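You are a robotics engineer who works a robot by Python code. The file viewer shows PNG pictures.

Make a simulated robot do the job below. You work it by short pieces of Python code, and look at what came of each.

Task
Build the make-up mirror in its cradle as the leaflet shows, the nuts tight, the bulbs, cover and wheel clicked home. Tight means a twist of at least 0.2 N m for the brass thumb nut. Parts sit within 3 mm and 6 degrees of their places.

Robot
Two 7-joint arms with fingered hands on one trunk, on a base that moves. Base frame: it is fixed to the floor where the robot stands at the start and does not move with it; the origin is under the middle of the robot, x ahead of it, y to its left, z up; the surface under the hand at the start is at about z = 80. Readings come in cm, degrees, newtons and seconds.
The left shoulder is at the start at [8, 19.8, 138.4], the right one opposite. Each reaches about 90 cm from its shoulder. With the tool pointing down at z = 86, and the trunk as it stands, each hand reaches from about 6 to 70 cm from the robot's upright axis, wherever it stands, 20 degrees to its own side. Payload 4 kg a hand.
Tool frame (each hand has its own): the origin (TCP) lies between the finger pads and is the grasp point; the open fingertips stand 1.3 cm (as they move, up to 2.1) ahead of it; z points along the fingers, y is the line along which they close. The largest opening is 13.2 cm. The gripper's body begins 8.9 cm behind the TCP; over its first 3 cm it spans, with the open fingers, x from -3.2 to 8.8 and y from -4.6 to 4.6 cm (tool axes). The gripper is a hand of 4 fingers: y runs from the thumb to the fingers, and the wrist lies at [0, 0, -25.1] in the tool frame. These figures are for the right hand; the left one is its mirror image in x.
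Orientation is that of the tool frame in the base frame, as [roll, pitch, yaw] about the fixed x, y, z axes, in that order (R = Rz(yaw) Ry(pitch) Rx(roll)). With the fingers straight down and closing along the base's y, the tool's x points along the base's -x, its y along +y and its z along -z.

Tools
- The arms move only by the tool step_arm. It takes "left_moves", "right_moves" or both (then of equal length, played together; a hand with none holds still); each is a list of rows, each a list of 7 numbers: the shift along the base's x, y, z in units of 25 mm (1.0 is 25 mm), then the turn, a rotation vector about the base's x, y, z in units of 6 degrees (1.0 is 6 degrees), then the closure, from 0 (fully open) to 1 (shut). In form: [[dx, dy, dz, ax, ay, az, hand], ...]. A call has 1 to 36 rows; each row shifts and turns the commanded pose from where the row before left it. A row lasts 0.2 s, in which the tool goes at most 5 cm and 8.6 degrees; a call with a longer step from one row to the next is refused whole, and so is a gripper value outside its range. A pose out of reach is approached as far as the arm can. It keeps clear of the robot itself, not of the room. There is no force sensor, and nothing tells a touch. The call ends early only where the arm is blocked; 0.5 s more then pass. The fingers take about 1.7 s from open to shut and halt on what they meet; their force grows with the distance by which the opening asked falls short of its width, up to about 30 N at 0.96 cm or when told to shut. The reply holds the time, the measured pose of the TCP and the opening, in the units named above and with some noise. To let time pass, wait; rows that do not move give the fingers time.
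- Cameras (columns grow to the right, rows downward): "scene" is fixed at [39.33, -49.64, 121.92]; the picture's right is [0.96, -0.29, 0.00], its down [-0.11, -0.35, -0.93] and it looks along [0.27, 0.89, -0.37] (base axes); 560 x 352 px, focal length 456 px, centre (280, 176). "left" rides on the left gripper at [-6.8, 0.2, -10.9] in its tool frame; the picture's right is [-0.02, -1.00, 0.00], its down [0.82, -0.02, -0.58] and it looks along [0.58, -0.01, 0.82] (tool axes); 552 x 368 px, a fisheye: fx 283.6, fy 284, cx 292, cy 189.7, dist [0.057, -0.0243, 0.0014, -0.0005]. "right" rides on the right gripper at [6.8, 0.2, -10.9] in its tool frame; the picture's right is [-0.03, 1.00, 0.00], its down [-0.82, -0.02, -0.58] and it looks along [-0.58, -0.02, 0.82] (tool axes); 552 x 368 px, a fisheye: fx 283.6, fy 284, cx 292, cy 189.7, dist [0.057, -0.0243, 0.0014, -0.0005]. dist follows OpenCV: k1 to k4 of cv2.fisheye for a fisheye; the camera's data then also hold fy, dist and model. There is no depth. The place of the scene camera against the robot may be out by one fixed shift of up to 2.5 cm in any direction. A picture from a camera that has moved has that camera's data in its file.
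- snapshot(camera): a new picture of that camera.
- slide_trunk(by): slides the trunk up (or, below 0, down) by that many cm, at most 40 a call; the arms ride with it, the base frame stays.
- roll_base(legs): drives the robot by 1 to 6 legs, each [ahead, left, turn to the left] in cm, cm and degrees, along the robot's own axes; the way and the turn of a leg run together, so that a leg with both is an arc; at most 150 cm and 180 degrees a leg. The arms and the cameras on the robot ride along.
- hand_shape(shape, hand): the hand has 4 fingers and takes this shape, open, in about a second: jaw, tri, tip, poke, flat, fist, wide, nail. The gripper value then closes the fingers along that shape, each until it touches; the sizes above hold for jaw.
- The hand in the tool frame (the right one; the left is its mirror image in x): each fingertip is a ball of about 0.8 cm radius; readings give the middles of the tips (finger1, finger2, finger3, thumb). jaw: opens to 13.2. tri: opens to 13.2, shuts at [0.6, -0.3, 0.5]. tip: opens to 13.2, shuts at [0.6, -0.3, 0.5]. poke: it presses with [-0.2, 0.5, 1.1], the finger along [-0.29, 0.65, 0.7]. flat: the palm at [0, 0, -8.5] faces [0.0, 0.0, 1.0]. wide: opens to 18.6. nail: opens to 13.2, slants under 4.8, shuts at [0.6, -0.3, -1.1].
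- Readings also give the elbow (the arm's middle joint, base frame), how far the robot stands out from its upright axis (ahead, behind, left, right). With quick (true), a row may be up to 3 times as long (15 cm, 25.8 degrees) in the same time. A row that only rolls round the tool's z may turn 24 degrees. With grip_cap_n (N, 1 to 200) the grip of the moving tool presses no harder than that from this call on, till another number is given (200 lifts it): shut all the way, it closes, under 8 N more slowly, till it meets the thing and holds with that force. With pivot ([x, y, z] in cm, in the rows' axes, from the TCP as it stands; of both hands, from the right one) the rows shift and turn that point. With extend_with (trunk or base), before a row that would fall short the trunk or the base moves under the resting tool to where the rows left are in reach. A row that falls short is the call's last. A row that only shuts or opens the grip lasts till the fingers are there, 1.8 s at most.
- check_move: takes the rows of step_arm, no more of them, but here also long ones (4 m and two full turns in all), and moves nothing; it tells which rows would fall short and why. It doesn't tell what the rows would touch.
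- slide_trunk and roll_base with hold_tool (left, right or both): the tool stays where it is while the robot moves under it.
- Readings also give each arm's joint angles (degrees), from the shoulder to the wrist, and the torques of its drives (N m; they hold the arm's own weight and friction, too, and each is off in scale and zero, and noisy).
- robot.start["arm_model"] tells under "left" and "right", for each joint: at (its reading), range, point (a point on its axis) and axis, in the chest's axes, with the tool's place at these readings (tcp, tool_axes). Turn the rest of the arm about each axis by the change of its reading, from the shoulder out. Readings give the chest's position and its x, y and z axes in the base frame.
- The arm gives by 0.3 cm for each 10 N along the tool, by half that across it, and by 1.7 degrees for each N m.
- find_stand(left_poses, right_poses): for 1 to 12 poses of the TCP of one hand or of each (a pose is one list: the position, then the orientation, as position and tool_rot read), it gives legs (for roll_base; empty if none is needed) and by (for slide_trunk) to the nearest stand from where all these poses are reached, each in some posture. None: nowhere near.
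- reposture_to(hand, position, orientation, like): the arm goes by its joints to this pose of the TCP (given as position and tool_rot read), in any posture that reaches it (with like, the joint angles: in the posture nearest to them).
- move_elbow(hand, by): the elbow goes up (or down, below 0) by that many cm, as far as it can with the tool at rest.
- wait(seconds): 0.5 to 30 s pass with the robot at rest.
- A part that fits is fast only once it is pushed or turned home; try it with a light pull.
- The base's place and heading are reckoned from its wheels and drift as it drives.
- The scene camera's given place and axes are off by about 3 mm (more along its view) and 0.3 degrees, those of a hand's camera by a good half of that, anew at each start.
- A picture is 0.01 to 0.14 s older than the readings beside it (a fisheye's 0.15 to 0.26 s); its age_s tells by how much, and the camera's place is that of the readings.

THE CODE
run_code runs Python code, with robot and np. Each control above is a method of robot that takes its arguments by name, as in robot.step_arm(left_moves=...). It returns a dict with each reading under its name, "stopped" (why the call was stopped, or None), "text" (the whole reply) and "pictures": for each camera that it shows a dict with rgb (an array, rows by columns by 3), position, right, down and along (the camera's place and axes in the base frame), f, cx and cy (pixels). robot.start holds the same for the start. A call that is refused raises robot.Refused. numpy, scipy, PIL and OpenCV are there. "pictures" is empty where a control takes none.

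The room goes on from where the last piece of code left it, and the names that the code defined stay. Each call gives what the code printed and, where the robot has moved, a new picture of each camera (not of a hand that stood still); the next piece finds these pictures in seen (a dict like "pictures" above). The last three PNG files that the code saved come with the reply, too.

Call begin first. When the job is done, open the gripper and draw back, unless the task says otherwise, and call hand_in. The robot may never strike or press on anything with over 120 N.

Request:
begin()

```text
The code runs in /workdir/runs/start0.
time_s: 0.0
left_position: [36.11, 34.47, 98.67]
left_tool_rot: [179.9, 0.0, 179.9]
left_grip_width: 13.2
left_shape: jaw
left_fingertips: [[-1.76, 7.42, 0.52], [1.75, 7.4, 0.5], [1.81, -7.42, 0.46], [-1.78, -7.42, 0.48]]
left_joint angles: [27.7, -40.6, 78.0, 77.3, 63.7, -152.3, 126.1]
left_joint torques: [1.2, 4.47, 11.31, 6.26, -0.1, -0.03, 0.13]
left_elbow: [9.64, 21.1, 114.46]
right_position: [63.98, -1.86, 109.69]
right_tool_rot: [179.9, -0.1, -180.0]
right_grip_width: 13.19
right_shape: jaw
right_fingertips: [[1.84, 7.42, 0.46], [-1.82, 7.37, 0.48], [-1.78, -7.39, 0.46], [1.78, -7.38, 0.49]]
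right_joint angles: [-17.8, 44.3, 35.0, 33.0, 120.7, 146.9, 48.5]
right_joint torques: [1.04, 18.95, 11.33, 6.99, -0.08, -0.04, -0.33]
right_elbow: [35.21, -10.69, 126.7]
trunk travel left (down, up): [-79.3, 4.7]
robot x, y, heading: [0.1, -0.05, -0.2]
stands out: [70.1, 27.5, 42.8, 28.2]
chest position: [0.37, 0.04, 138.26]
chest axes: [[1.0, 0.0, -0.0024], [0.0, 1.0, -0.0008], [0.0024, 0.0008, 1.0]]
at 0 s; pictures: scene, right, left
```

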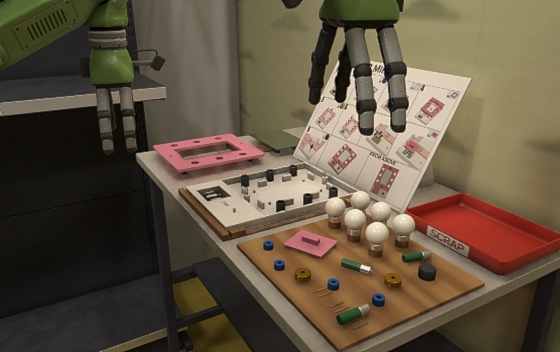

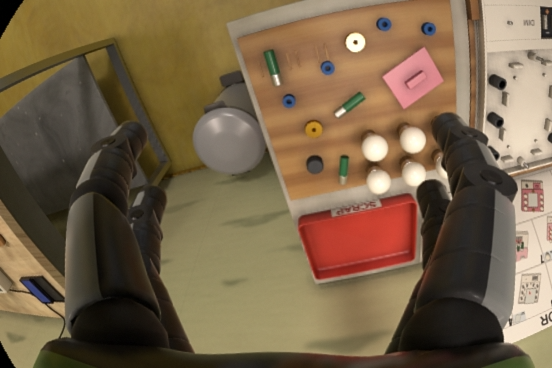

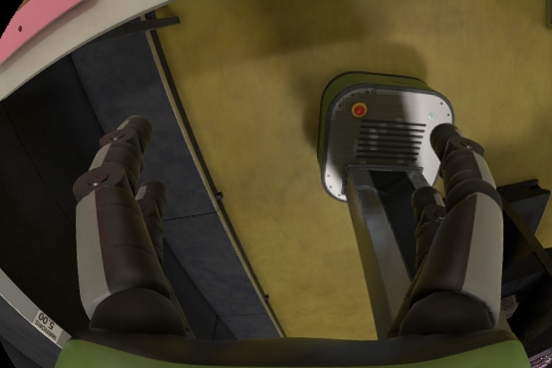

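```python
import cv2, json
from PIL import Image
print(robot.start.keys())
for k,v in robot.start.items():
    if k not in('pictures','text'): print(k, v)
for c,p in robot.start['pictures'].items():
    print(c,{k:(v if k!='rgb' else v.shape) for k,v in p.items()})
def sv(img,name,scale=3,box=None):
    if box is not None:
        x0,y0,x1,y1=box
        img=img[y0:y1,x0:x1]
    im=cv2.resize(np.ascontiguousarray(img),None,fx=scale,fy=scale,interpolation=cv2.INTER_CUBIC)
    Image.fromarray(im).save(name)
P=robot.start['pictures']
sv(P['scene']['rgb'],'a.png',3)
sv(P['right']['rgb'],'b.png',3)
print([m for m in dir(robot) if not m.startswith('_')])
```

```text
dict_keys(['stopped', 'text', 'time_s', 'left_position', 'left_tool_rot', 'left_grip_width', 'left_shape', 'left_fingertips', 'left_joint angles', 'left_joint torques', 'left_elbow', 'right_position', 'right_tool_rot', 'right_grip_width', 'right_shape', 'right_fingertips', 'right_joint angles', 'right_joint torques', 'right_elbow', 'trunk travel left (down, up)', 'robot x, y, heading', 'stands out', 'chest position', 'chest axes', 'pictures', 'arm_model'])
stopped None
time_s 0.0
left_position [36.11, 34.47, 98.67]
left_tool_rot [179.9, 0.0, 179.9]
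left_grip_width 13.2
left_shape jaw
left_fingertips [[-1.76, 7.42, 0.52], [1.75, 7.4, 0.5], [1.81, -7.42, 0.46], [-1.78, -7.42, 0.48]]
left_joint angles [27.7, -40.6, 78.0, 77.3, 63.7, -152.3, 126.1]
left_joint torques [1.2, 4.47, 11.31, 6.26, -0.1, -0.03, 0.13]
left_elbow [9.64, 21.1, 114.46]
right_position [63.98, -1.86, 109.69]
right_tool_rot [179.9, -0.1, -180.0]
right_grip_width 13.19
right_shape jaw
right_fingertips [[1.84, 7.42, 0.46], [-1.82, 7.37, 0.48], [-1.78, -7.39, 0.46], [1.78, -7.38, 0.49]]
right_joint angles [-17.8, 44.3, 35.0, 33.0, 120.7, 146.9, 48.5]
right_joint torques [1.04, 18.95, 11.33, 6.99, -0.08, -0.04, -0.33]
right_elbow [35.21, -10.69, 126.7]
trunk travel left (down, up) [-79.3, 4.7]
robot x, y, heading [0.1, -0.05, -0.2]
stands out [70.1, 27.5, 42.8, 28.2]
chest position [0.37, 0.04, 138.26]
chest axes [[1.0, 0.0, -0.0024], [0.0, 1.0, -0.0008], [0.0024, 0.0008, 1.0]]
arm_model {'left': {'at': [27.66, -40.63, 77.99, 77.29, 63.75, -152.34, 126.06], 'range': [[-107.0, 107.0], [-66.0, 124.0], [-26.0, 95.0], [2.0, 147.0], [-164.0, 164.0], [-164.0, 164.0], [-172.0, 172.0]], 'point': [[7.65, 19.63, 10.05], [7.67, 19.64, 0.05], [-1.98, 14.57, -12.72], [9.6, 20.64, -23.85], [18.79, 25.46, -23.03], [35.47, 34.21, -14.33], [35.51, 34.23, -21.33]], 'axis': [[-0.0024, -0.0008, 1.0], [0.4643, -0.8857, 0.0004], [0.4643, -0.8857, 0.0004], [0.4643, -0.8857, 0.0004], [-0.804, -0.4216, -0.4193], [-0.5128, -0.7011, 0.4955], [-0.005, -0.0031, 1.0]], 'slides': [False, False, False, False, False, False, False], 'tcp': [35.6, 34.28, -39.47], 'tool_axes': [[-1.0, 0.0009, -0.005], [0.0009, 1.0, 0.003], [0.005, 0.0031, -1.0]]}, 'right': {'at': [-17.81, 44.26, 35.0, 33.04, 120.67, 146.94, 48.49], 'range': [[-107.0, 107.0], [-66.0, 124.0], [-26.0, 95.0], [2.0, 147.0], [-164.0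, 164.0], [-164.0, 164.0], [-172.0, 172.0]], 'point': [[7.65, -19.87, 10.02], [7.67, -19.87, 0.02], [18.86, -16.27, -11.98], [35.21, -11.02, -11.53], [45.11, -7.84, -11.13], [63.37, -1.98, -3.2], [63.39, -1.97, -10.2]], 'axis': [[0.0024, 0.0008, -1.0], [0.3058, -0.9521, 0.0], [0.3058, -0.9521, 0.0], [0.3058, -0.9521, 0.0], [0.8799, 0.2826, 0.382], [0.5759, 0.6489, -0.4973], [0.0039, 0.001, -1.0]], 'slides': [False, False, False, False, False, False, False], 'tcp': [63.46, -1.95, -28.33], 'tool_axes': [[-1.0, 0.0002, -0.0039], [0.0002, 1.0, 0.001], [0.0039, 0.001, -1.0]]}}
scene {'position': array([ 39.33, -49.64, 121.92]), 'right': array([ 0.9562, -0.2928,  0.    ]), 'down': array([-0.1073, -0.3502, -0.9305]), 'along': array([ 0.2725,  0.8897, -0.3663]), 'f': 456.2, 'cx': 280.0, 'cy': 176.0, 'age_s': 0.045, 'rgb': (352, 560, 3)}
right {'position': array([ 57.19,  -1.61, 120.48]), 'right': array([ 0.0261,  0.9997, -0.0013]), 'down': array([ 0.8161, -0.0206,  0.5775]), 'along': array([ 0.5773, -0.0162, -0.8164]), 'f': 283.6, 'cx': 292.0, 'cy': 189.7, 'fy': 284.0, 'dist': array([ 0.057 , -0.0243,  0.0014, -0.0005]), 'model': 'fisheye', 'age_s': 0.17, 'rgb': (368, 552, 3)}
left {'position': array([ 42.87,  34.61, 109.61]), 'right': array([ 0.0239, -0.9997, -0.0025]), 'down': array([-0.8162, -0.021 ,  0.5774]), 'along': array([-0.5772, -0.0117, -0.8165]), 'f': 283.6, 'cx': 292.0, 'cy': 189.7, 'fy': 284.0, 'dist': array([ 0.057 , -0.0243,  0.0014, -0.0005]), 'model': 'fisheye', 'age_s': 0.209, 'rgb': (368, 552, 3)}
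['Refused', 'start']
at 0 s; pictures: a.png, b.png
```

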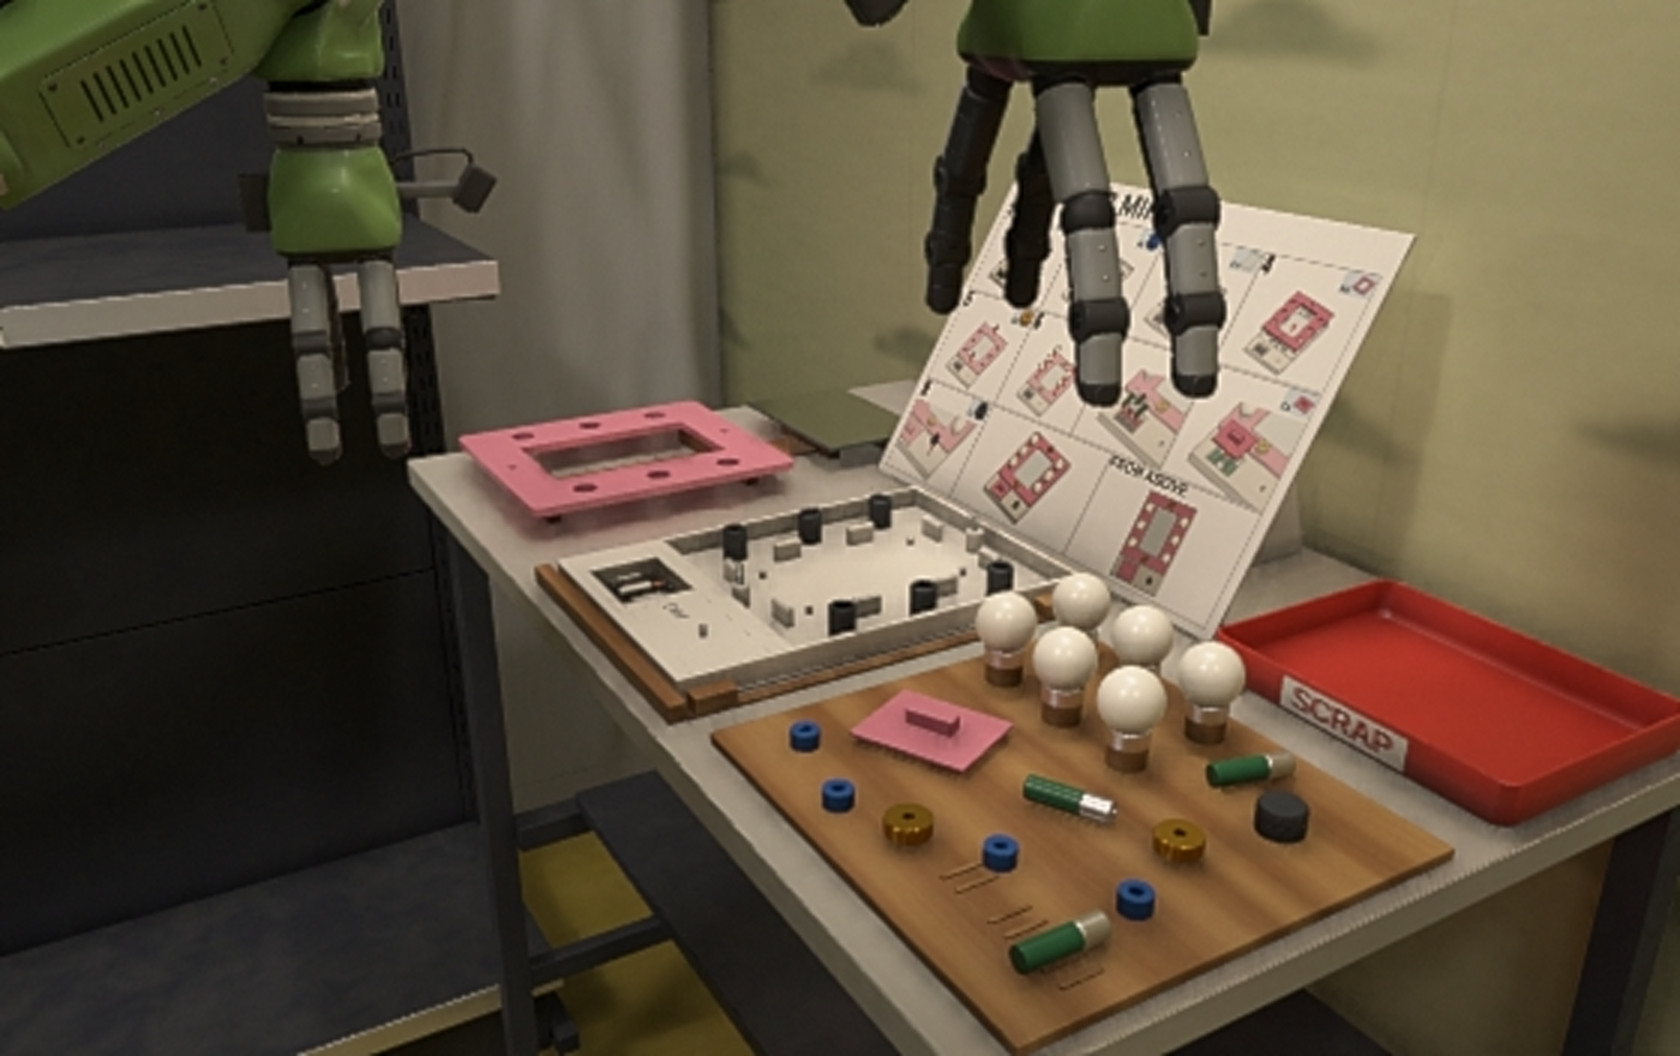

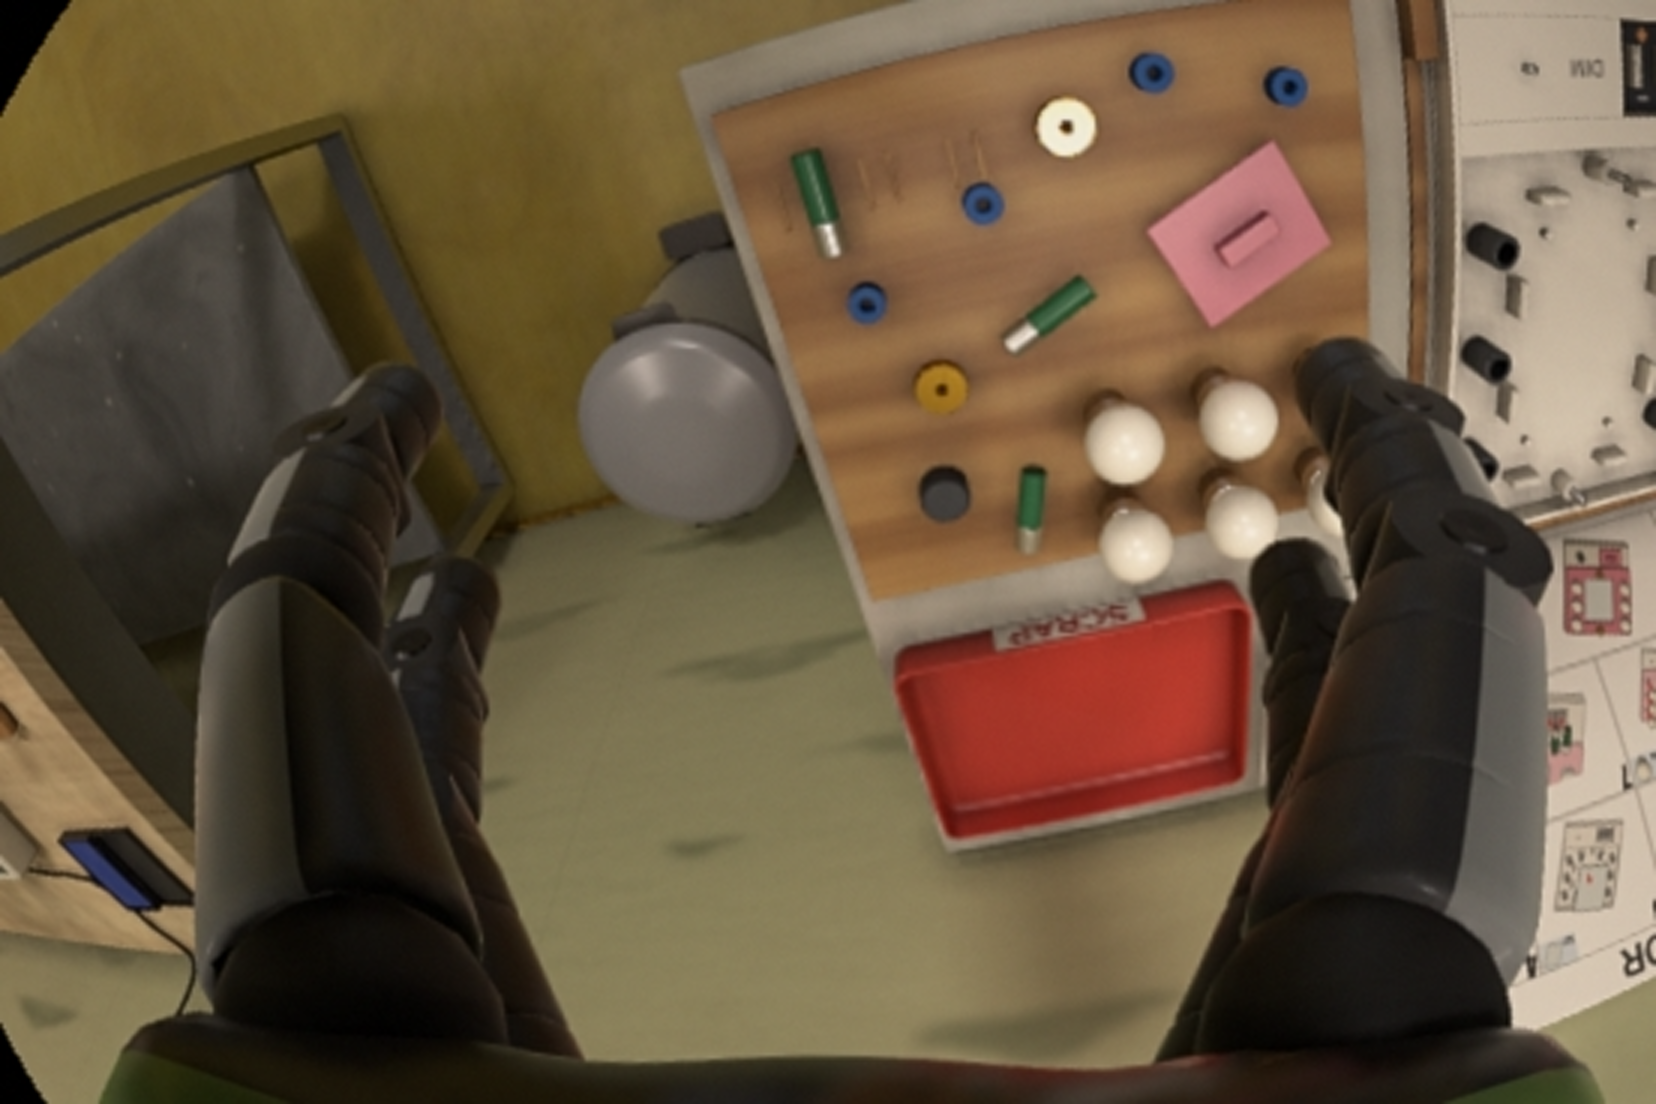

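```python
lib = r'''
import numpy as np, cv2
from PIL import Image
from scipy.spatial.transform import Rotation as Rot
def camR(c): 
    R=np.array([c['right'],c['down'],c['along']],float)
    u,s,vt=np.linalg.svd(R); return u@vt
def w2p(c,Pw):
    Pw=np.asarray(Pw,float); q=(Pw-c['position'])@camR(c).T
    if c.get('model')=='fisheye':
        r=np.hypot(q[...,0],q[...,1]); th=np.arctan2(r,q[...,2]); k=c['dist']
        td=th*(1+k[0]*th**2+k[1]*th**4+k[2]*th**6+k[3]*th**8)
        s=td/np.maximum(r,1e-9)
        return np.stack([c['cx']+c['f']*q[...,0]*s,c['cy']+c['fy']*q[...,1]*s],-1)
    z=np.where(q[...,2]>1e-3,q[...,2],1e-3)
    return np.stack([c['cx']+c['f']*q[...,0]/z,c['cy']+c['f']*q[...,1]/z],-1)
def ray(c,uv):
    uv=np.asarray(uv,float)
    x=(uv[...,0]-c['cx'])/c['f']; y=(uv[...,1]-c['cy'])/c.get('fy',c['f'])
    if c.get('model')=='fisheye':
        td=np.hypot(x,y); th=td.copy(); k=c['dist']
        for i in range(20):
            f=th*(1+k[0]*th**2+k[1]*th**4+k[2]*th**6+k[3]*th**8)-td
            df=1+3*k[0]*th**2+5*k[1]*th**4+7*k[2]*th**6+9*k[3]*th**8
            th=th-f/df
        s=np.sin(th)/np.maximum(td,1e-9)
        d=np.stack([x*s,y*s,np.cos(th)],-1)
    else:
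        d=np.stack([x,y,np.ones_like(x)],-1); d=d/np.linalg.norm(d,axis=-1,keepdims=True)
    return d@camR(c)
def onz(c,uv,z):
    d=ray(c,uv); t=(z-c['position'][2])/d[...,2]
    return c['position']+d*t[...,None]
def tri(obs):
    A=np.zeros((3,3));b=np.zeros(3)
    for c,uv in obs:
        d=ray(c,uv);M=np.eye(3)-np.outer(d,d);A+=M;b+=M@c['position']
    X=np.linalg.solve(A,b)
    return X,[np.round(w2p(c,X)-np.array(uv),2) for c,uv in obs]
def sv(img,name,scale=3,box=None,rot=False):
    if box is not None:
        x0,y0,x1,y1=box; img=img[y0:y1,x0:x1]
    if rot: img=img[::-1,::-1]
    im=cv2.resize(np.ascontiguousarray(img),None,fx=scale,fy=scale,interpolation=cv2.INTER_CUBIC)
    Image.fromarray(im).save(name)
def crop(c,box,scale=6,name=None,step=10):
    x0,y0,x1,y1=[int(v) for v in box]
    img=c['rgb']; x0=max(x0,0);y0=max(y0,0);x1=min(x1,img.shape[1]);y1=min(y1,img.shape[0])
    im=cv2.resize(np.ascontiguousarray(img[y0:y1,x0:x1]),None,fx=scale,fy=scale,interpolation=cv2.INTER_CUBIC)
    for x in range((x0//step+1)*step,x1,step):
        X=int((x-x0+0.5)*scale); cv2.line(im,(X,0),(X,8),(255,255,0),1); cv2.putText(im,str(x),(X-12,20),0,0.35,(255,255,0),1)
    for y in range((y0//step+1)*step,y1,step):
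        Y=int((y-y0+0.5)*scale); cv2.line(im,(0,Y),(8,Y),(255,255,0),1); cv2.putText(im,str(y),(10,Y+4),0,0.35,(255,255,0),1)
    if name: Image.fromarray(im).save(name)
    return im
def plane_view(c,O,ex,ey,w,h,ppc):
    us=(np.arange(int(w*ppc))+0.5)/ppc; vs=(np.arange(int(h*ppc))+0.5)/ppc
    U,V=np.meshgrid(us,vs)
    Pw=np.asarray(O)+U[...,None]*np.asarray(ex)+V[...,None]*np.asarray(ey)
    uv=w2p(c,Pw).astype(np.float32)
    return cv2.remap(c['rgb'],uv[...,0],uv[...,1],cv2.INTER_CUBIC)
def ortho(c,z,x0,x1,y0,y1,ppc=20,grid=5,name=None,lines=False):
    # up = +x, left = +y
    im=plane_view(c,[x1,y1,z],[0,-1,0],[-1,0,0],y1-y0,x1-x0,ppc)
    if grid:
        for x in np.arange(np.ceil(x0/grid)*grid,x1,grid):
            Y=int((x1-x)*ppc); cv2.line(im,(0,Y),(im.shape[1] if lines else 10,Y),(0,255,255),1); cv2.putText(im,'%g'%x,(12,Y+4),0,0.4,(0,255,255),1)
        for y in np.arange(np.ceil(y0/grid)*grid,y1,grid):
            X=int((y1-y)*ppc); cv2.line(im,(X,0),(X,im.shape[0] if lines else 10),(0,255,255),1); cv2.putText(im,'%g'%y,(X-8,22),0,0.4,(0,255,255),1)
        if not lines:
            for x in np.arange(np.ceil(x0/grid)*grid,x1,grid):
                for y in np.arange(np.ceil(y0/grid)*grid,y1,grid):
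                    cv2.circle(im,(int((y1-y)*ppc),int((x1-x)*ppc)),1,(0,255,255),-1)
    if name: Image.fromarray(im).save(name)
    return im
def save(im,name): Image.fromarray(np.ascontiguousarray(im)).save(name)
def rpy2R(r): return Rot.from_euler('xyz',r,degrees=True).as_matrix()
def R2rpy(R): return Rot.from_matrix(R).as_euler('xyz',degrees=True)
def Rz(a): return Rot.from_euler('z',a,degrees=True).as_matrix()
def Ry(a): return Rot.from_euler('y',a,degrees=True).as_matrix()
def Rx(a): return Rot.from_euler('x',a,degrees=True).as_matrix()
RD=np.array([[-1,0,0],[0,1,0],[0,0,-1.]])
'''
open('lib.py','w').write(lib)
exec(lib)
np.set_printoptions(precision=2,suppress=True,linewidth=160)
S0=P['scene'];R0=P['right']
for nm,a,b in [('nut1',(908/3-.5,820/3-.5),(1066/3-.5,127/3-.5)),('nut2',(1179/3-.5,834/3-.5),(941/3-.5,389/3-.5)),('blue',(1135/3-.5,892/3-.5),(867/3-.5,303/3-.5)),('board corner',(1015/3-.5,1046/3-.5),(713/3-.5,117/3-.5)),('bc2',(1452/3-.5,852/3-.5),(875/3-.5,600/3-.5)),('tab',(1010/3-.5,728/3-.5),(1211/3-.5,326/3-.5))]:
    print(nm,tri([(S0,a),(R0,b)]))
ortho(S0,80,40,110,-30,70,14,name='a.png')
ortho(R0,80,40,110,-30,50,14,name='b.png')
```

```text
nut1 (array([60.59,  6.51, 82.31]), [array([ 3.07, -0.  ]), array([ 1.3 , -3.33])])
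nut2 (array([72.97,  1.07, 82.66]), [array([ 2.54, -0.75]), array([ 0.78, -2.62])])
blue (array([68.69, -2.33, 82.44]), [array([ 2.67, -0.6 ]), array([ 0.8 , -2.67])])
board corner (array([59.89, -8.82, 81.18]), [array([ 4.  , -0.33]), array([ 1.  , -3.58])])
bc2 (array([86.61, -2.5 , 81.24]), [array([ 1.98, -1.06]), array([ 0.45, -1.87])])
tab (array([69.76, 14.41, 81.92]), [array([ 2.85, -0.41]), array([ 1.24, -3.16])])
at 0 s; pictures: a.png, b.png
```

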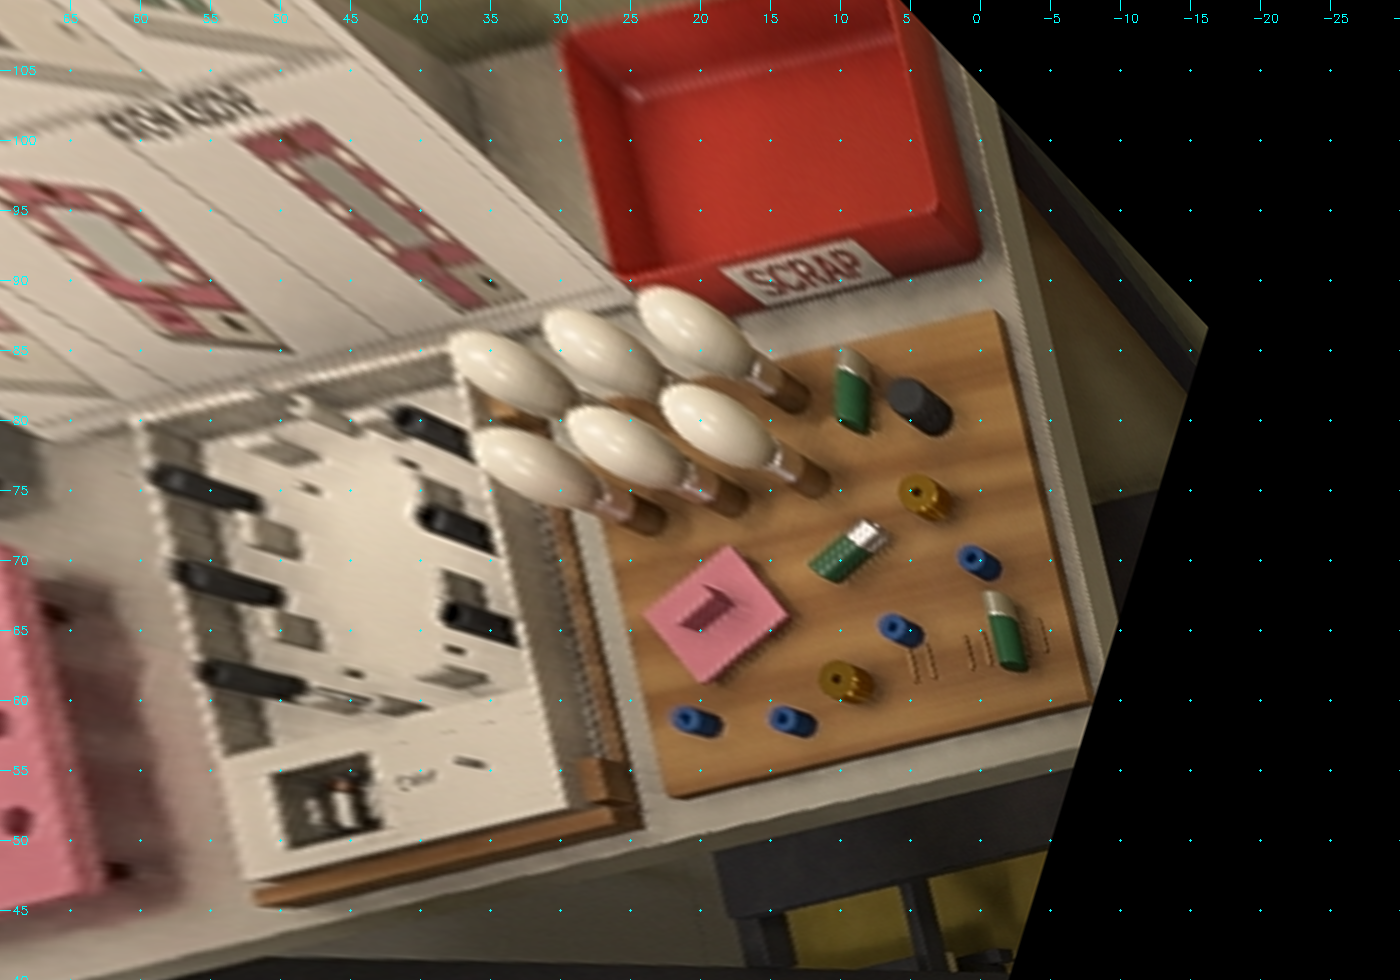

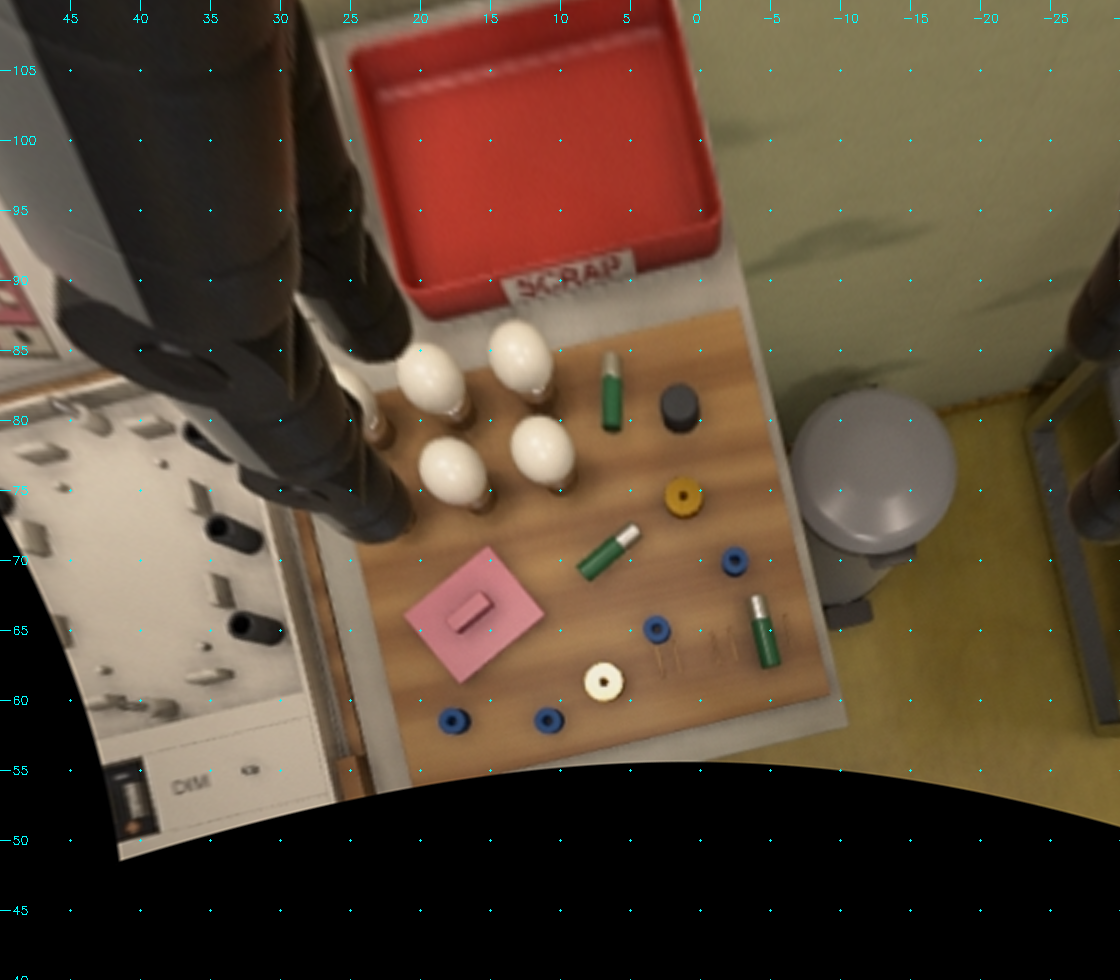

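```python
L0=P['left']
ortho(L0,5,-80,80,-80,120,5,grid=10,name='a.png')
sv(L0['rgb'],'b.png',2.5)
crop(S0,(280,50,480,220),7,'c.png')
print(onz(S0,[(408/3,462/3),(770/3,407/3),(1410/3,235/3),(1210/3,637/3),(879/3,466/3)],80))
```

```text
[[ 36.18  80.66  80.  ]
 [ 73.73  88.46  80.  ]
 [213.36 161.79  80.  ]
 [ 89.06  24.86  80.  ]
 [ 78.72  66.4   80.  ]]
at 0 s; pictures: a.png, b.png, c.png
```

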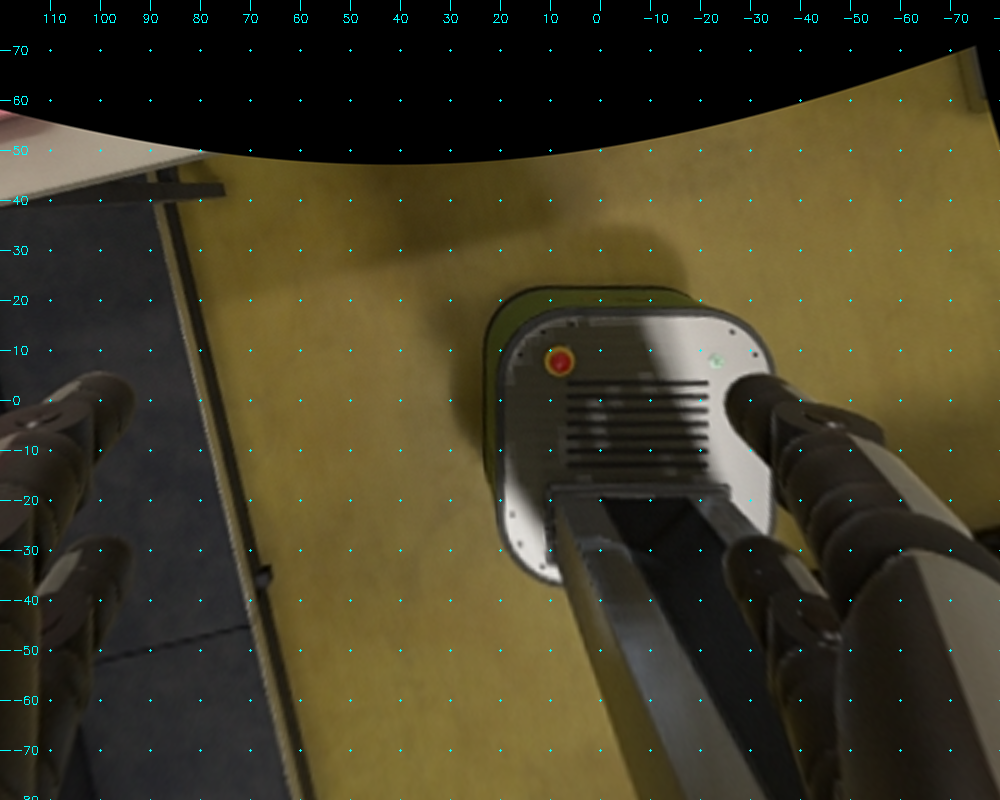

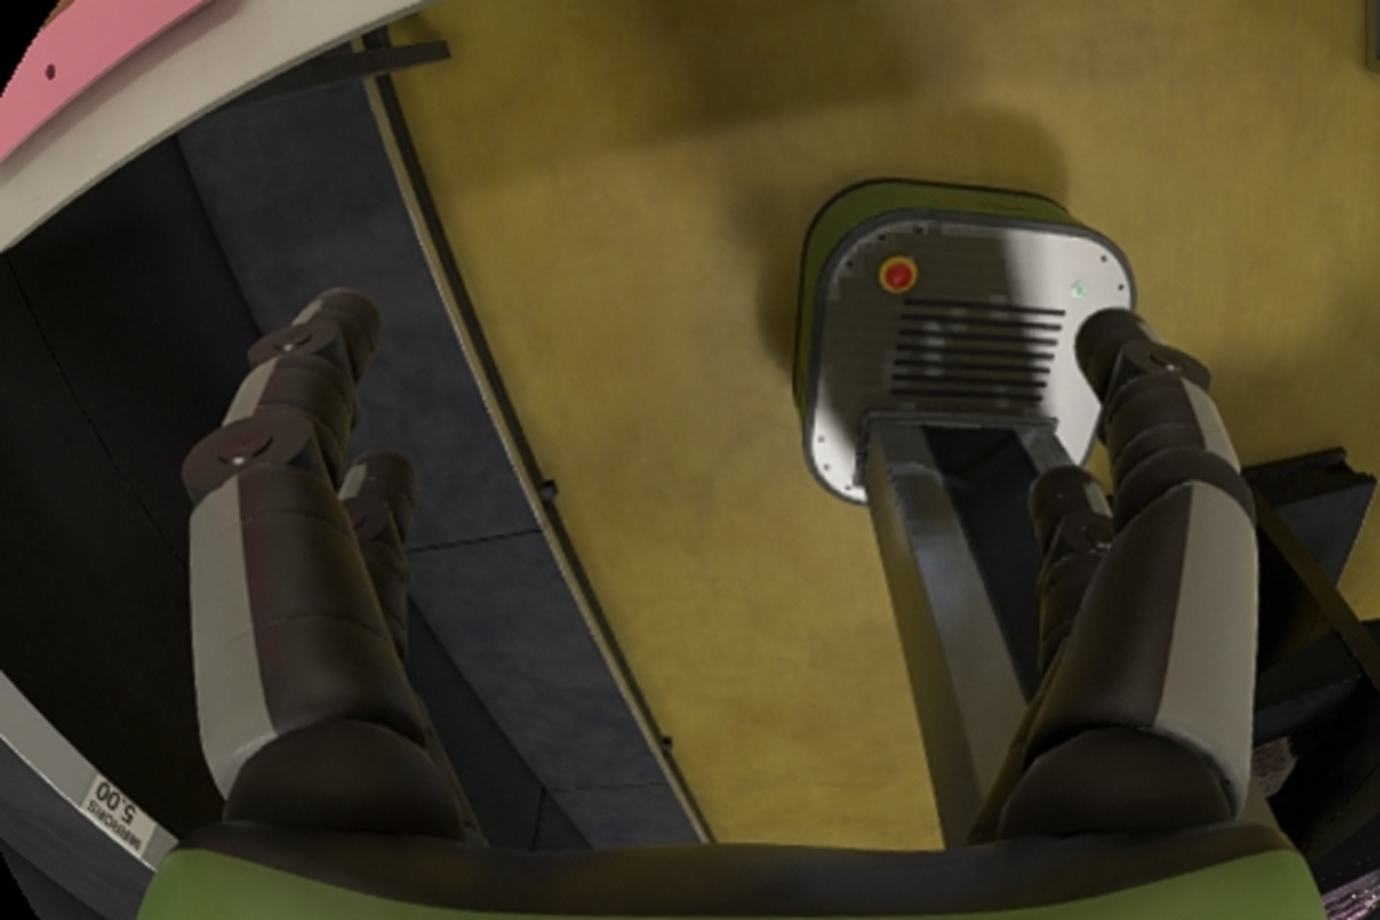

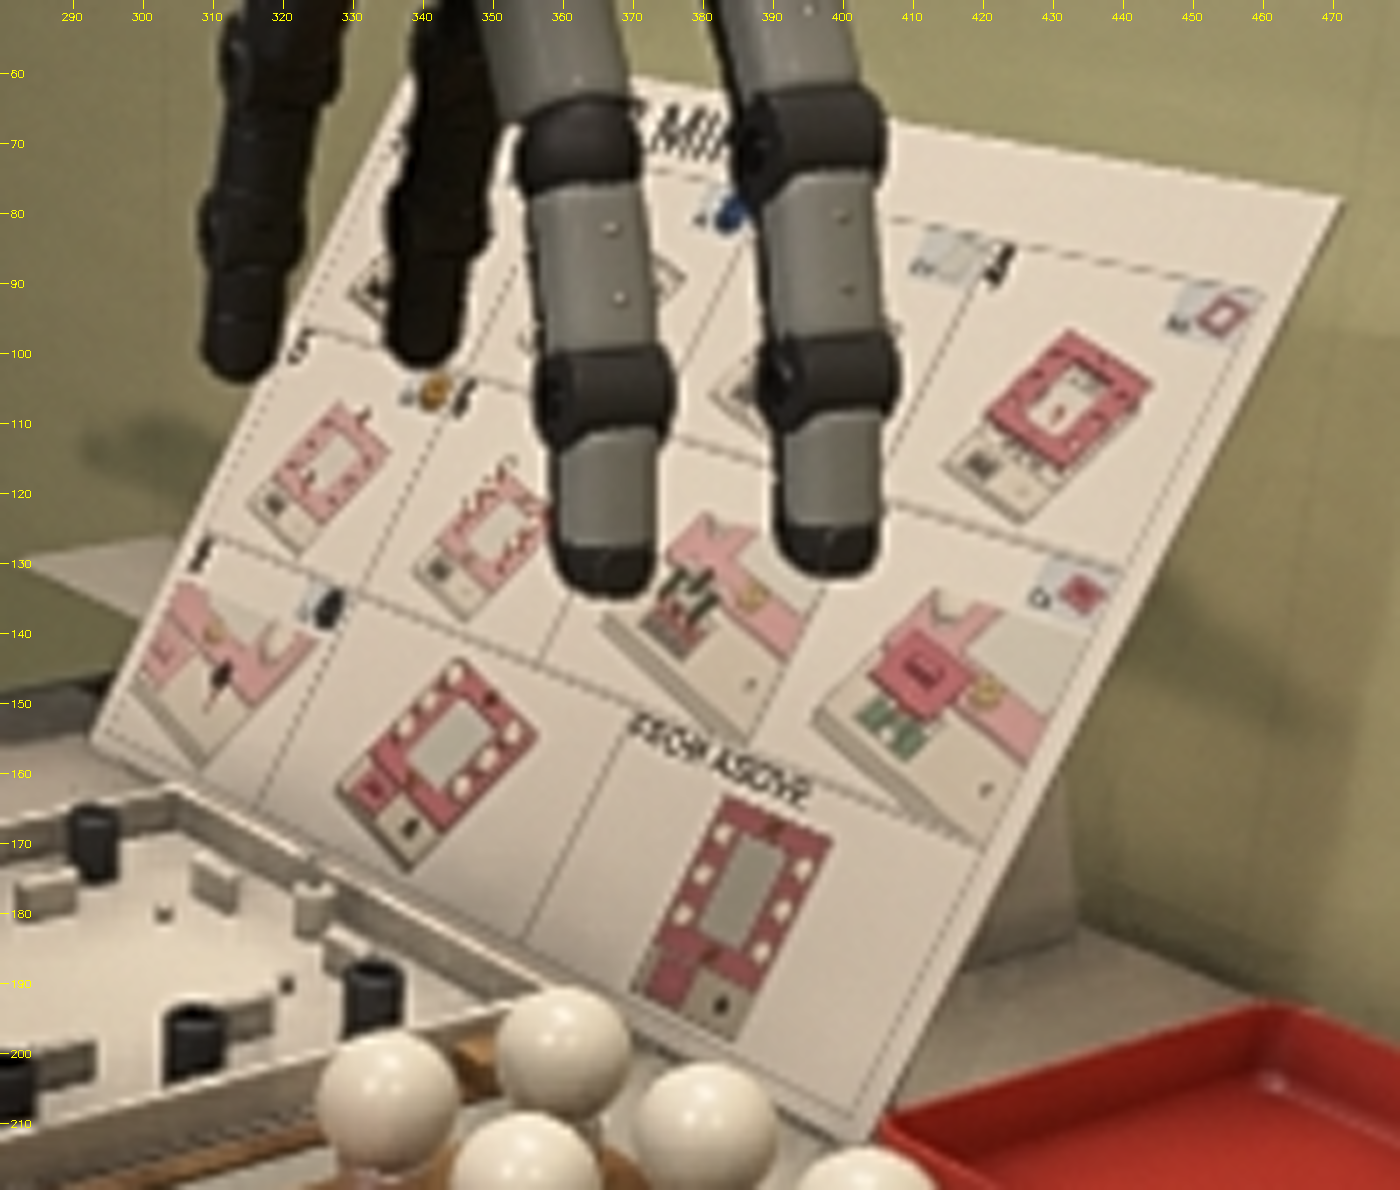

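```python
lib2 = r'''
class G: pass
g=G(); g.st=robot.start; g.grip={'left':0.0,'right':0.0}; g.cmd={}
def upd(r):
    g.st=r
    if r.get('stopped'): print('STOPPED:',r['stopped'])
    return r
def pos(h): return np.array(g.st[h+'_position'],float)
def rot(h): return rpy2R(g.st[h+'_tool_rot'])
def sync(h=None):
    for k in ([h] if h else ['left','right']): g.cmd[k]=(pos(k),rot(k))
def show(h):
    s=g.st; print(h,'t',s['time_s'],'pos',s[h+'_position'],'rpy',s[h+'_tool_rot'],'w',s[h+'_grip_width'],'q',s[h+'_joint angles'])
def mkrows(h,p,R,grip=None,v=3.0,w=7.5,start=None,n=None):
    p0,R0=start if start is not None else g.cmd[h]
    p=p0 if p is None else np.asarray(p,float); R=R0 if R is None else R
    d=p-p0; rv=Rot.from_matrix(R@R0.T).as_rotvec(degrees=True)
    if n is None: n=max(1,int(np.ceil(max(np.linalg.norm(d)/v,np.linalg.norm(rv)/w)-1e-9)))
    gr=g.grip[h] if grip is None else grip
    return [[float(x) for x in list(d/n/2.5)+list(rv/n/6)+[gr]] for i in range(n)],(p,R)
def go(h,p=None,R=None,grip=None,v=3.0,w=7.5,n=None,**kw):
    rows,end=mkrows(h,p,R,grip,v,w,n=n)
    r=None
    for i in range(0,len(rows),36):
        r=upd(robot.step_arm(**{h+'_moves':rows[i:i+36]},**kw))
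        if r['stopped']:
            sync(h); g.grip[h]=rows[0][6]; return r
    g.cmd[h]=end; g.grip[h]=rows[0][6]
    return r
def chk(h,p=None,R=None):
    rows,end=mkrows(h,p,R,None,10,20)
    r=robot.check_move(**{h+'_moves':rows}); return r['text'] if isinstance(r,dict) else r
def snap(cam):
    r=robot.snapshot(camera=cam); 
    return r['pictures'][cam]
def err(h):
    p,R=g.cmd[h]; return pos(h)-p, Rot.from_matrix(rot(h)@R.T).as_rotvec(degrees=True)
'''
open('lib2.py','w').write(lib2); exec(lib2)
sync()
print(chk('right',[42,-18,110]))
r=go('right',[42,-18,110]); show('right'); print(err('right'))
r=go('left',[38,26,108]); show('left'); print(err('left'))
print(r['text'])
ps=[]
for i in range(5):
    r=upd(robot.wait(seconds=0.5)); print(r['right_position'],r['right_tool_rot'],r['right_joint angles'],r['right_joint torques'],r['robot x, y, heading'])
r=robot.snapshot(camera='right'); print(r.keys())
```

```text
right hand would fall short: row 2, 3 (row 2: joint 3, 6 at its end (1 is at the shoulder); short by 0.9 cm and 0.0 degrees; no clear posture reaches the last pose from here; it does with the base -10.0 cm ahead and 0.0 to the left; it does with the tool turned by [11.0, -11.0, 0.0] degrees about the base axes; with extend_with the robot looks for a place from which the rows are in reach)
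right fingertips at the last pose, as now bent (base frame): [[40.0, -10.6, 109.6], [43.6, -10.6, 109.6], [43.6, -25.4, 109.6], [40.0, -25.4, 109.6]]
right t 2.0 pos [50.02, -12.03, 109.75] rpy [-180.0, -0.1, -180.0] w 13.19 q [-10.4, -11.5, 90.5, 38.9, 106.6, 163.0, 27.1]
(array([ 8.02,  5.97, -0.25]), array([-0.1, -0. ,  0. ]))
STOPPED: stopped in row 3 (left hand): the arm was blocked (arm near the robot's body); the commanded pose is now the measured one
left t 3.4 pos [36.79, 32.11, 101.5] rpy [179.8, -0.1, 179.8] w 13.2 q [23.1, -41.7, 80.3, 78.2, 69.2, -158.7, 136.1]
(array([0., 0., 0.]), array([0., 0., 0.]))
time_s: 3.4
left_position: [36.79, 32.11, 101.5]
left_tool_rot: [179.8, -0.1, 179.8]
left_grip_width: 13.2
left_shape: jaw
left_fingertips: [[-1.76, 7.42, 0.52], [1.75, 7.4, 0.5], [1.81, -7.42, 0.46], [-1.78, -7.42, 0.48]]
left_joint angles: [23.1, -41.7, 80.3, 78.2, 69.2, -158.7, 136.1]
left_joint torques: [1.21, 3.88, 11.59, 6.38, -0.06, -0.01, 0.13]
left_elbow: [9.54, 20.83, 116.01]
left hand out of reach, approached as far as the arm can: row 3 (row 3: the arm would meet the robot's body; short by 2.4 cm and 0.0 degrees)
right_position: [50.01, -12.01, 109.77]
right_tool_rot: [-180.0, -0.1, -180.0]
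right_grip_width: 13.19
right_shape: jaw
right_fingertips: [[1.84, 7.42, 0.46], [-1.82, 7.37, 0.48], [-1.78, -7.39, 0.46], [1.78, -7.38, 0.49]]
right_joint angles: [-10.4, -11.2, 91.9, 37.3, 106.1, 163.6, 26.5]
right_joint torques: [1.17, 10.68, 11.64, 6.91, -0.15, -0.02, -0.32]
right_elbow: [21.55, -17.28, 123.83]
left joints allow a turn about the tool's z of: [310.0, 0.0]
trunk travel left (down, up): [-80.5, 3.5]
robot x, y, heading: [0.1, -0.05, -0.2]
stands out: [56.0, 27.5, 40.4, 27.6]
chest position: [0.28, 0.11, 139.61]
chest axes: [[1.0, 0.0, -0.002], [0.0, 1.0, -0.0009], [0.002, 0.0009, 1.0]]
stopped in row 3 (left hand): the arm was blocked (arm near the robot's body); the commanded pose is now the measured one
[49.9, -11.94, 109.85] [179.9, -0.1, -180.0] [-10.4, -11.3, 91.9, 37.3, 106.1, 163.6, 26.5] [1.09, 10.98, 10.52, 6.0, -0.02, -0.1, -0.2] [0.1, -0.05, -0.2]
[49.9, -11.92, 109.85] [-180.0, -0.1, -180.0] [-10.5, -11.3, 92.0, 37.3, 106.0, 163.6, 26.5] [1.15, 10.78, 11.3, 6.78, -0.09, -0.07, -0.31] [0.1, -0.05, -0.2]
[49.92, -11.91, 109.84] [-180.0, -0.1, -180.0] [-10.5, -11.3, 91.9, 37.3, 106.0, 163.6, 26.5] [0.57, 10.81, 11.49, 6.57, -0.11, -0.08, -0.31] [0.1, -0.05, -0.2]
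[49.91, -11.92, 109.84] [-180.0, -0.1, -180.0] [-10.5, -11.3, 91.9, 37.3, 106.0, 163.6, 26.5] [0.38, 10.54, 10.97, 6.86, -0.07, -0.18, -0.36] [0.1, -0.05, -0.2]
[49.91, -11.92, 109.85] [-180.0, -0.1, -180.0] [-10.5, -11.3, 91.9, 37.3, 106.0, 163.6, 26.5] [0.82, 10.7, 11.13, 6.74, -0.08, -0.1, -0.31] [0.1, -0.05, -0.2]
dict_keys(['stopped', 'text', 'taken', 'pictures'])
at 6 s; pictures: scene, right, left
```

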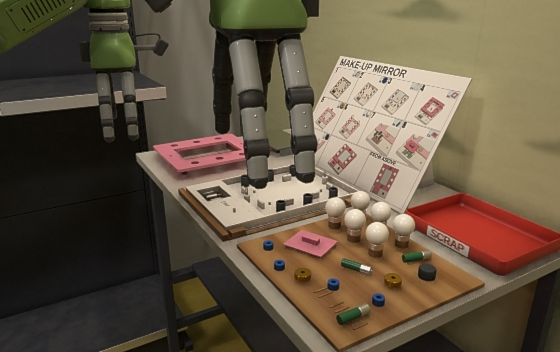

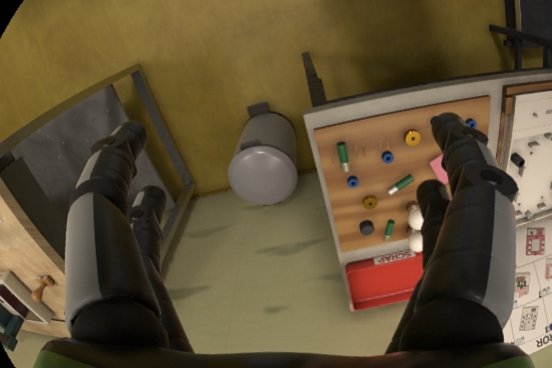

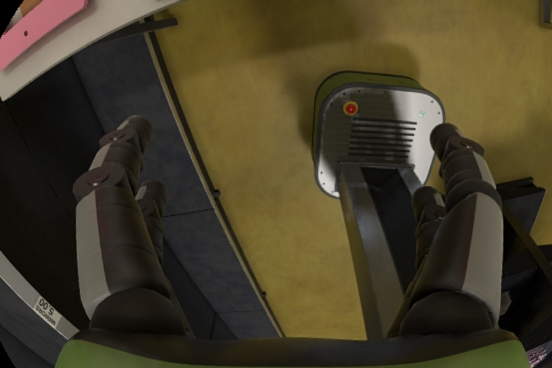

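```python
lib3=r'''
from scipy.optimize import least_squares
AM=robot.start['arm_model']
def fkc(h,q,allpts=False):
    m=AM[h]; R=np.eye(3); t=np.zeros(3); pts=[]
    for i in range(7):
        a=np.array(m['axis'][i]);a=a/np.linalg.norm(a);p=np.array(m['point'][i])
        pts.append(R@p+t)
        Ri=Rot.from_rotvec(a*np.radians(q[i]-m['at'][i])).as_matrix()
        t=R@(p-Ri@p)+t; R=R@Ri
    P=R@np.array(m['tcp'])+t; RR=R@np.array(m['tool_axes']).T
    return (P,RR,pts) if allpts else (P,RR)
def chest():
    return np.array(g.st['chest position']),np.array(g.st['chest axes']).T
def fk(h,q=None):
    q=g.st[h+'_joint angles'] if q is None else q
    c,C=chest(); P,R=fkc(h,q); return c+C@P,C@R
def ikc(h,P,R,q0,wq=0.002):
    rg=np.array(AM[h]['range'],float); q0=np.clip(np.array(q0,float),rg[:,0]+.5,rg[:,1]-.5)
    def f(q):
        p,r=fkc(h,q); return np.r_[p-P,20*Rot.from_matrix(r@R.T).as_rotvec(),wq*(q-q0)]
    s=least_squares(f,q0,bounds=(rg[:,0],rg[:,1]),max_nfev=60)
    return s.x,np.linalg.norm(s.fun[:6])
def ik(h,P,R,q0=None):
    c,C=chest(); return ikc(h,C.T@(np.asarray(P)-c),C.T@R,g.st[h+'_joint angles'] if q0 is None else q0)
'''
open('lib3.py','w').write(lib3); exec(lib3)
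for h in ['left','right']:
    p,R=fk(h); print(p,pos(h),R2rpy(R),g.st[h+'_tool_rot'])
# planar reach of wrist with forearm pitch constraint
h='right'
import itertools
res=[]
for q2 in np.arange(-66,124,4):
  for q3 in np.arange(-26,95.1,6):
    for q4 in np.arange(2,147,6):
        pass
m=AM[h]
pts=np.array(m['point']); e=np.array([0.9521,0.3058,0]); 
pl=np.c_[(pts-pts[1])@e,pts[:,2]-pts[1,2]]
print(pl)
L1=pl[2]-pl[1];L2=pl[3]-pl[2];L3=pl[5]-pl[3]
a=lambda v:np.degrees(np.arctan2(v[1],v[0]))
print([(np.linalg.norm(v),a(v)) for v in (L1,L2,L3)], a([np.array(m['axis'][4])@e,m['axis'][4][2]]))
Q2,Q3,Q4=np.meshgrid(np.arange(-66,124,2.),np.arange(-26,95.1,2.),np.arange(2,147,2.),indexing='ij')
d2=Q2-m['at'][1];d3=d2+Q3-m['at'][2];d4=d3+Q4-m['at'][3]
def rr(L,d): 
    an=np.radians(a(L)+d); return np.linalg.norm(L)*np.cos(an),np.linalg.norm(L)*np.sin(an)
r1,z1=rr(L1,d2);r2,z2=rr(L2,d3);r3,z3=rr(L3,d4)
RW=r1+r2+r3;ZW=z1+z2+z3;pitch=22.46+d4
ok=(pitch<27)&(pitch>-60)
for z in range(-40,1,5):
    s=ok&(abs(ZW-z)<0.7); print('wrist dz',z,'tcp z at chest 140',140+z-25.1,RW[s].min().round(1),RW[s].max().round(1))
```

```text
[ 36.46  31.91 101.49] [ 36.66  31.93 101.53] [179.67   0.08 179.94] [179.8, 0.0, 179.8]
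[ 49.76 -12.16 109.81] [ 49.91 -11.92 109.85] [-179.94   -0.01 -179.97] [-180.0, -0.1, -180.0]
[[ -0.02  10.  ]
 [  0.     0.  ]
 [ 11.75 -12.  ]
 [ 28.93 -11.55]
 [ 39.33 -11.15]
 [ 58.5   -3.22]
 [ 58.52 -10.22]]
[(np.float64(16.798130262164328), np.float64(-45.59120066803369)), (np.float64(17.178180116683635), np.float64(1.5010932694780692)), (np.float64(30.72626112176071), np.float64(15.729948020963773))] 22.457413456658
wrist dz -40 tcp z at chest 140 74.9 -19.6 51.2
wrist dz -35 tcp z at chest 140 79.9 -15.3 54.8
wrist dz -30 tcp z at chest 140 84.9 -8.8 57.6
wrist dz -25 tcp z at chest 140 89.9 0.9 59.9
wrist dz -20 tcp z at chest 140 94.9 5.4 61.6
wrist dz -15 tcp z at chest 140 99.9 7.6 63.0
wrist dz -10 tcp z at chest 140 104.9 23.8 64.0
wrist dz -5 tcp z at chest 140 109.9 42.1 64.5
wrist dz 0 tcp z at chest 140 114.9 46.3 64.7
at 6 s; pictures: none, as the robot has not moved
```

```python
r=upd(robot.roll_base(legs=[[0,0,12.2],[0,23,0],[15,0,0]])); sync(); print(r['text'])
```

```text
time_s: 10.3
left_position: [39.46, 64.24, 101.4]
left_tool_rot: [179.8, -0.1, -168.5]
left_grip_width: 13.2
left_shape: jaw
left_fingertips: [[-1.76, 7.42, 0.52], [1.75, 7.4, 0.5], [1.81, -7.42, 0.46], [-1.78, -7.42, 0.48]]
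left_joint angles: [23.1, -41.8, 80.4, 78.3, 69.2, -158.7, 136.1]
left_joint torques: [1.62, 3.71, 11.41, 6.19, -0.04, -0.05, 0.16]
left_elbow: [15.41, 47.76, 116.13]
right_position: [61.2, 23.79, 109.7]
right_tool_rot: [-179.9, -0.2, -168.6]
right_grip_width: 13.19
right_shape: jaw
right_fingertips: [[1.84, 7.42, 0.46], [-1.82, 7.37, 0.48], [-1.78, -7.39, 0.46], [1.78, -7.38, 0.49]]
right_joint angles: [-10.4, -11.4, 92.0, 37.3, 106.0, 163.6, 26.5]
right_joint torques: [0.47, 10.41, 11.43, 6.77, -0.04, -0.04, -0.3]
right_elbow: [34.54, 12.98, 123.81]
trunk travel left (down, up): [-80.5, 3.5]
robot x, y, heading: [9.76, 25.65, 11.4]
stands out: [56.1, 27.5, 40.4, 27.6]
chest position: [10.2, 25.7, 139.57]
chest axes: [[0.9802, 0.1982, -0.0032], [-0.1982, 0.9802, -0.0002], [0.0031, 0.0009, 1.0]]
at 10 s; pictures: scene, right, left
```

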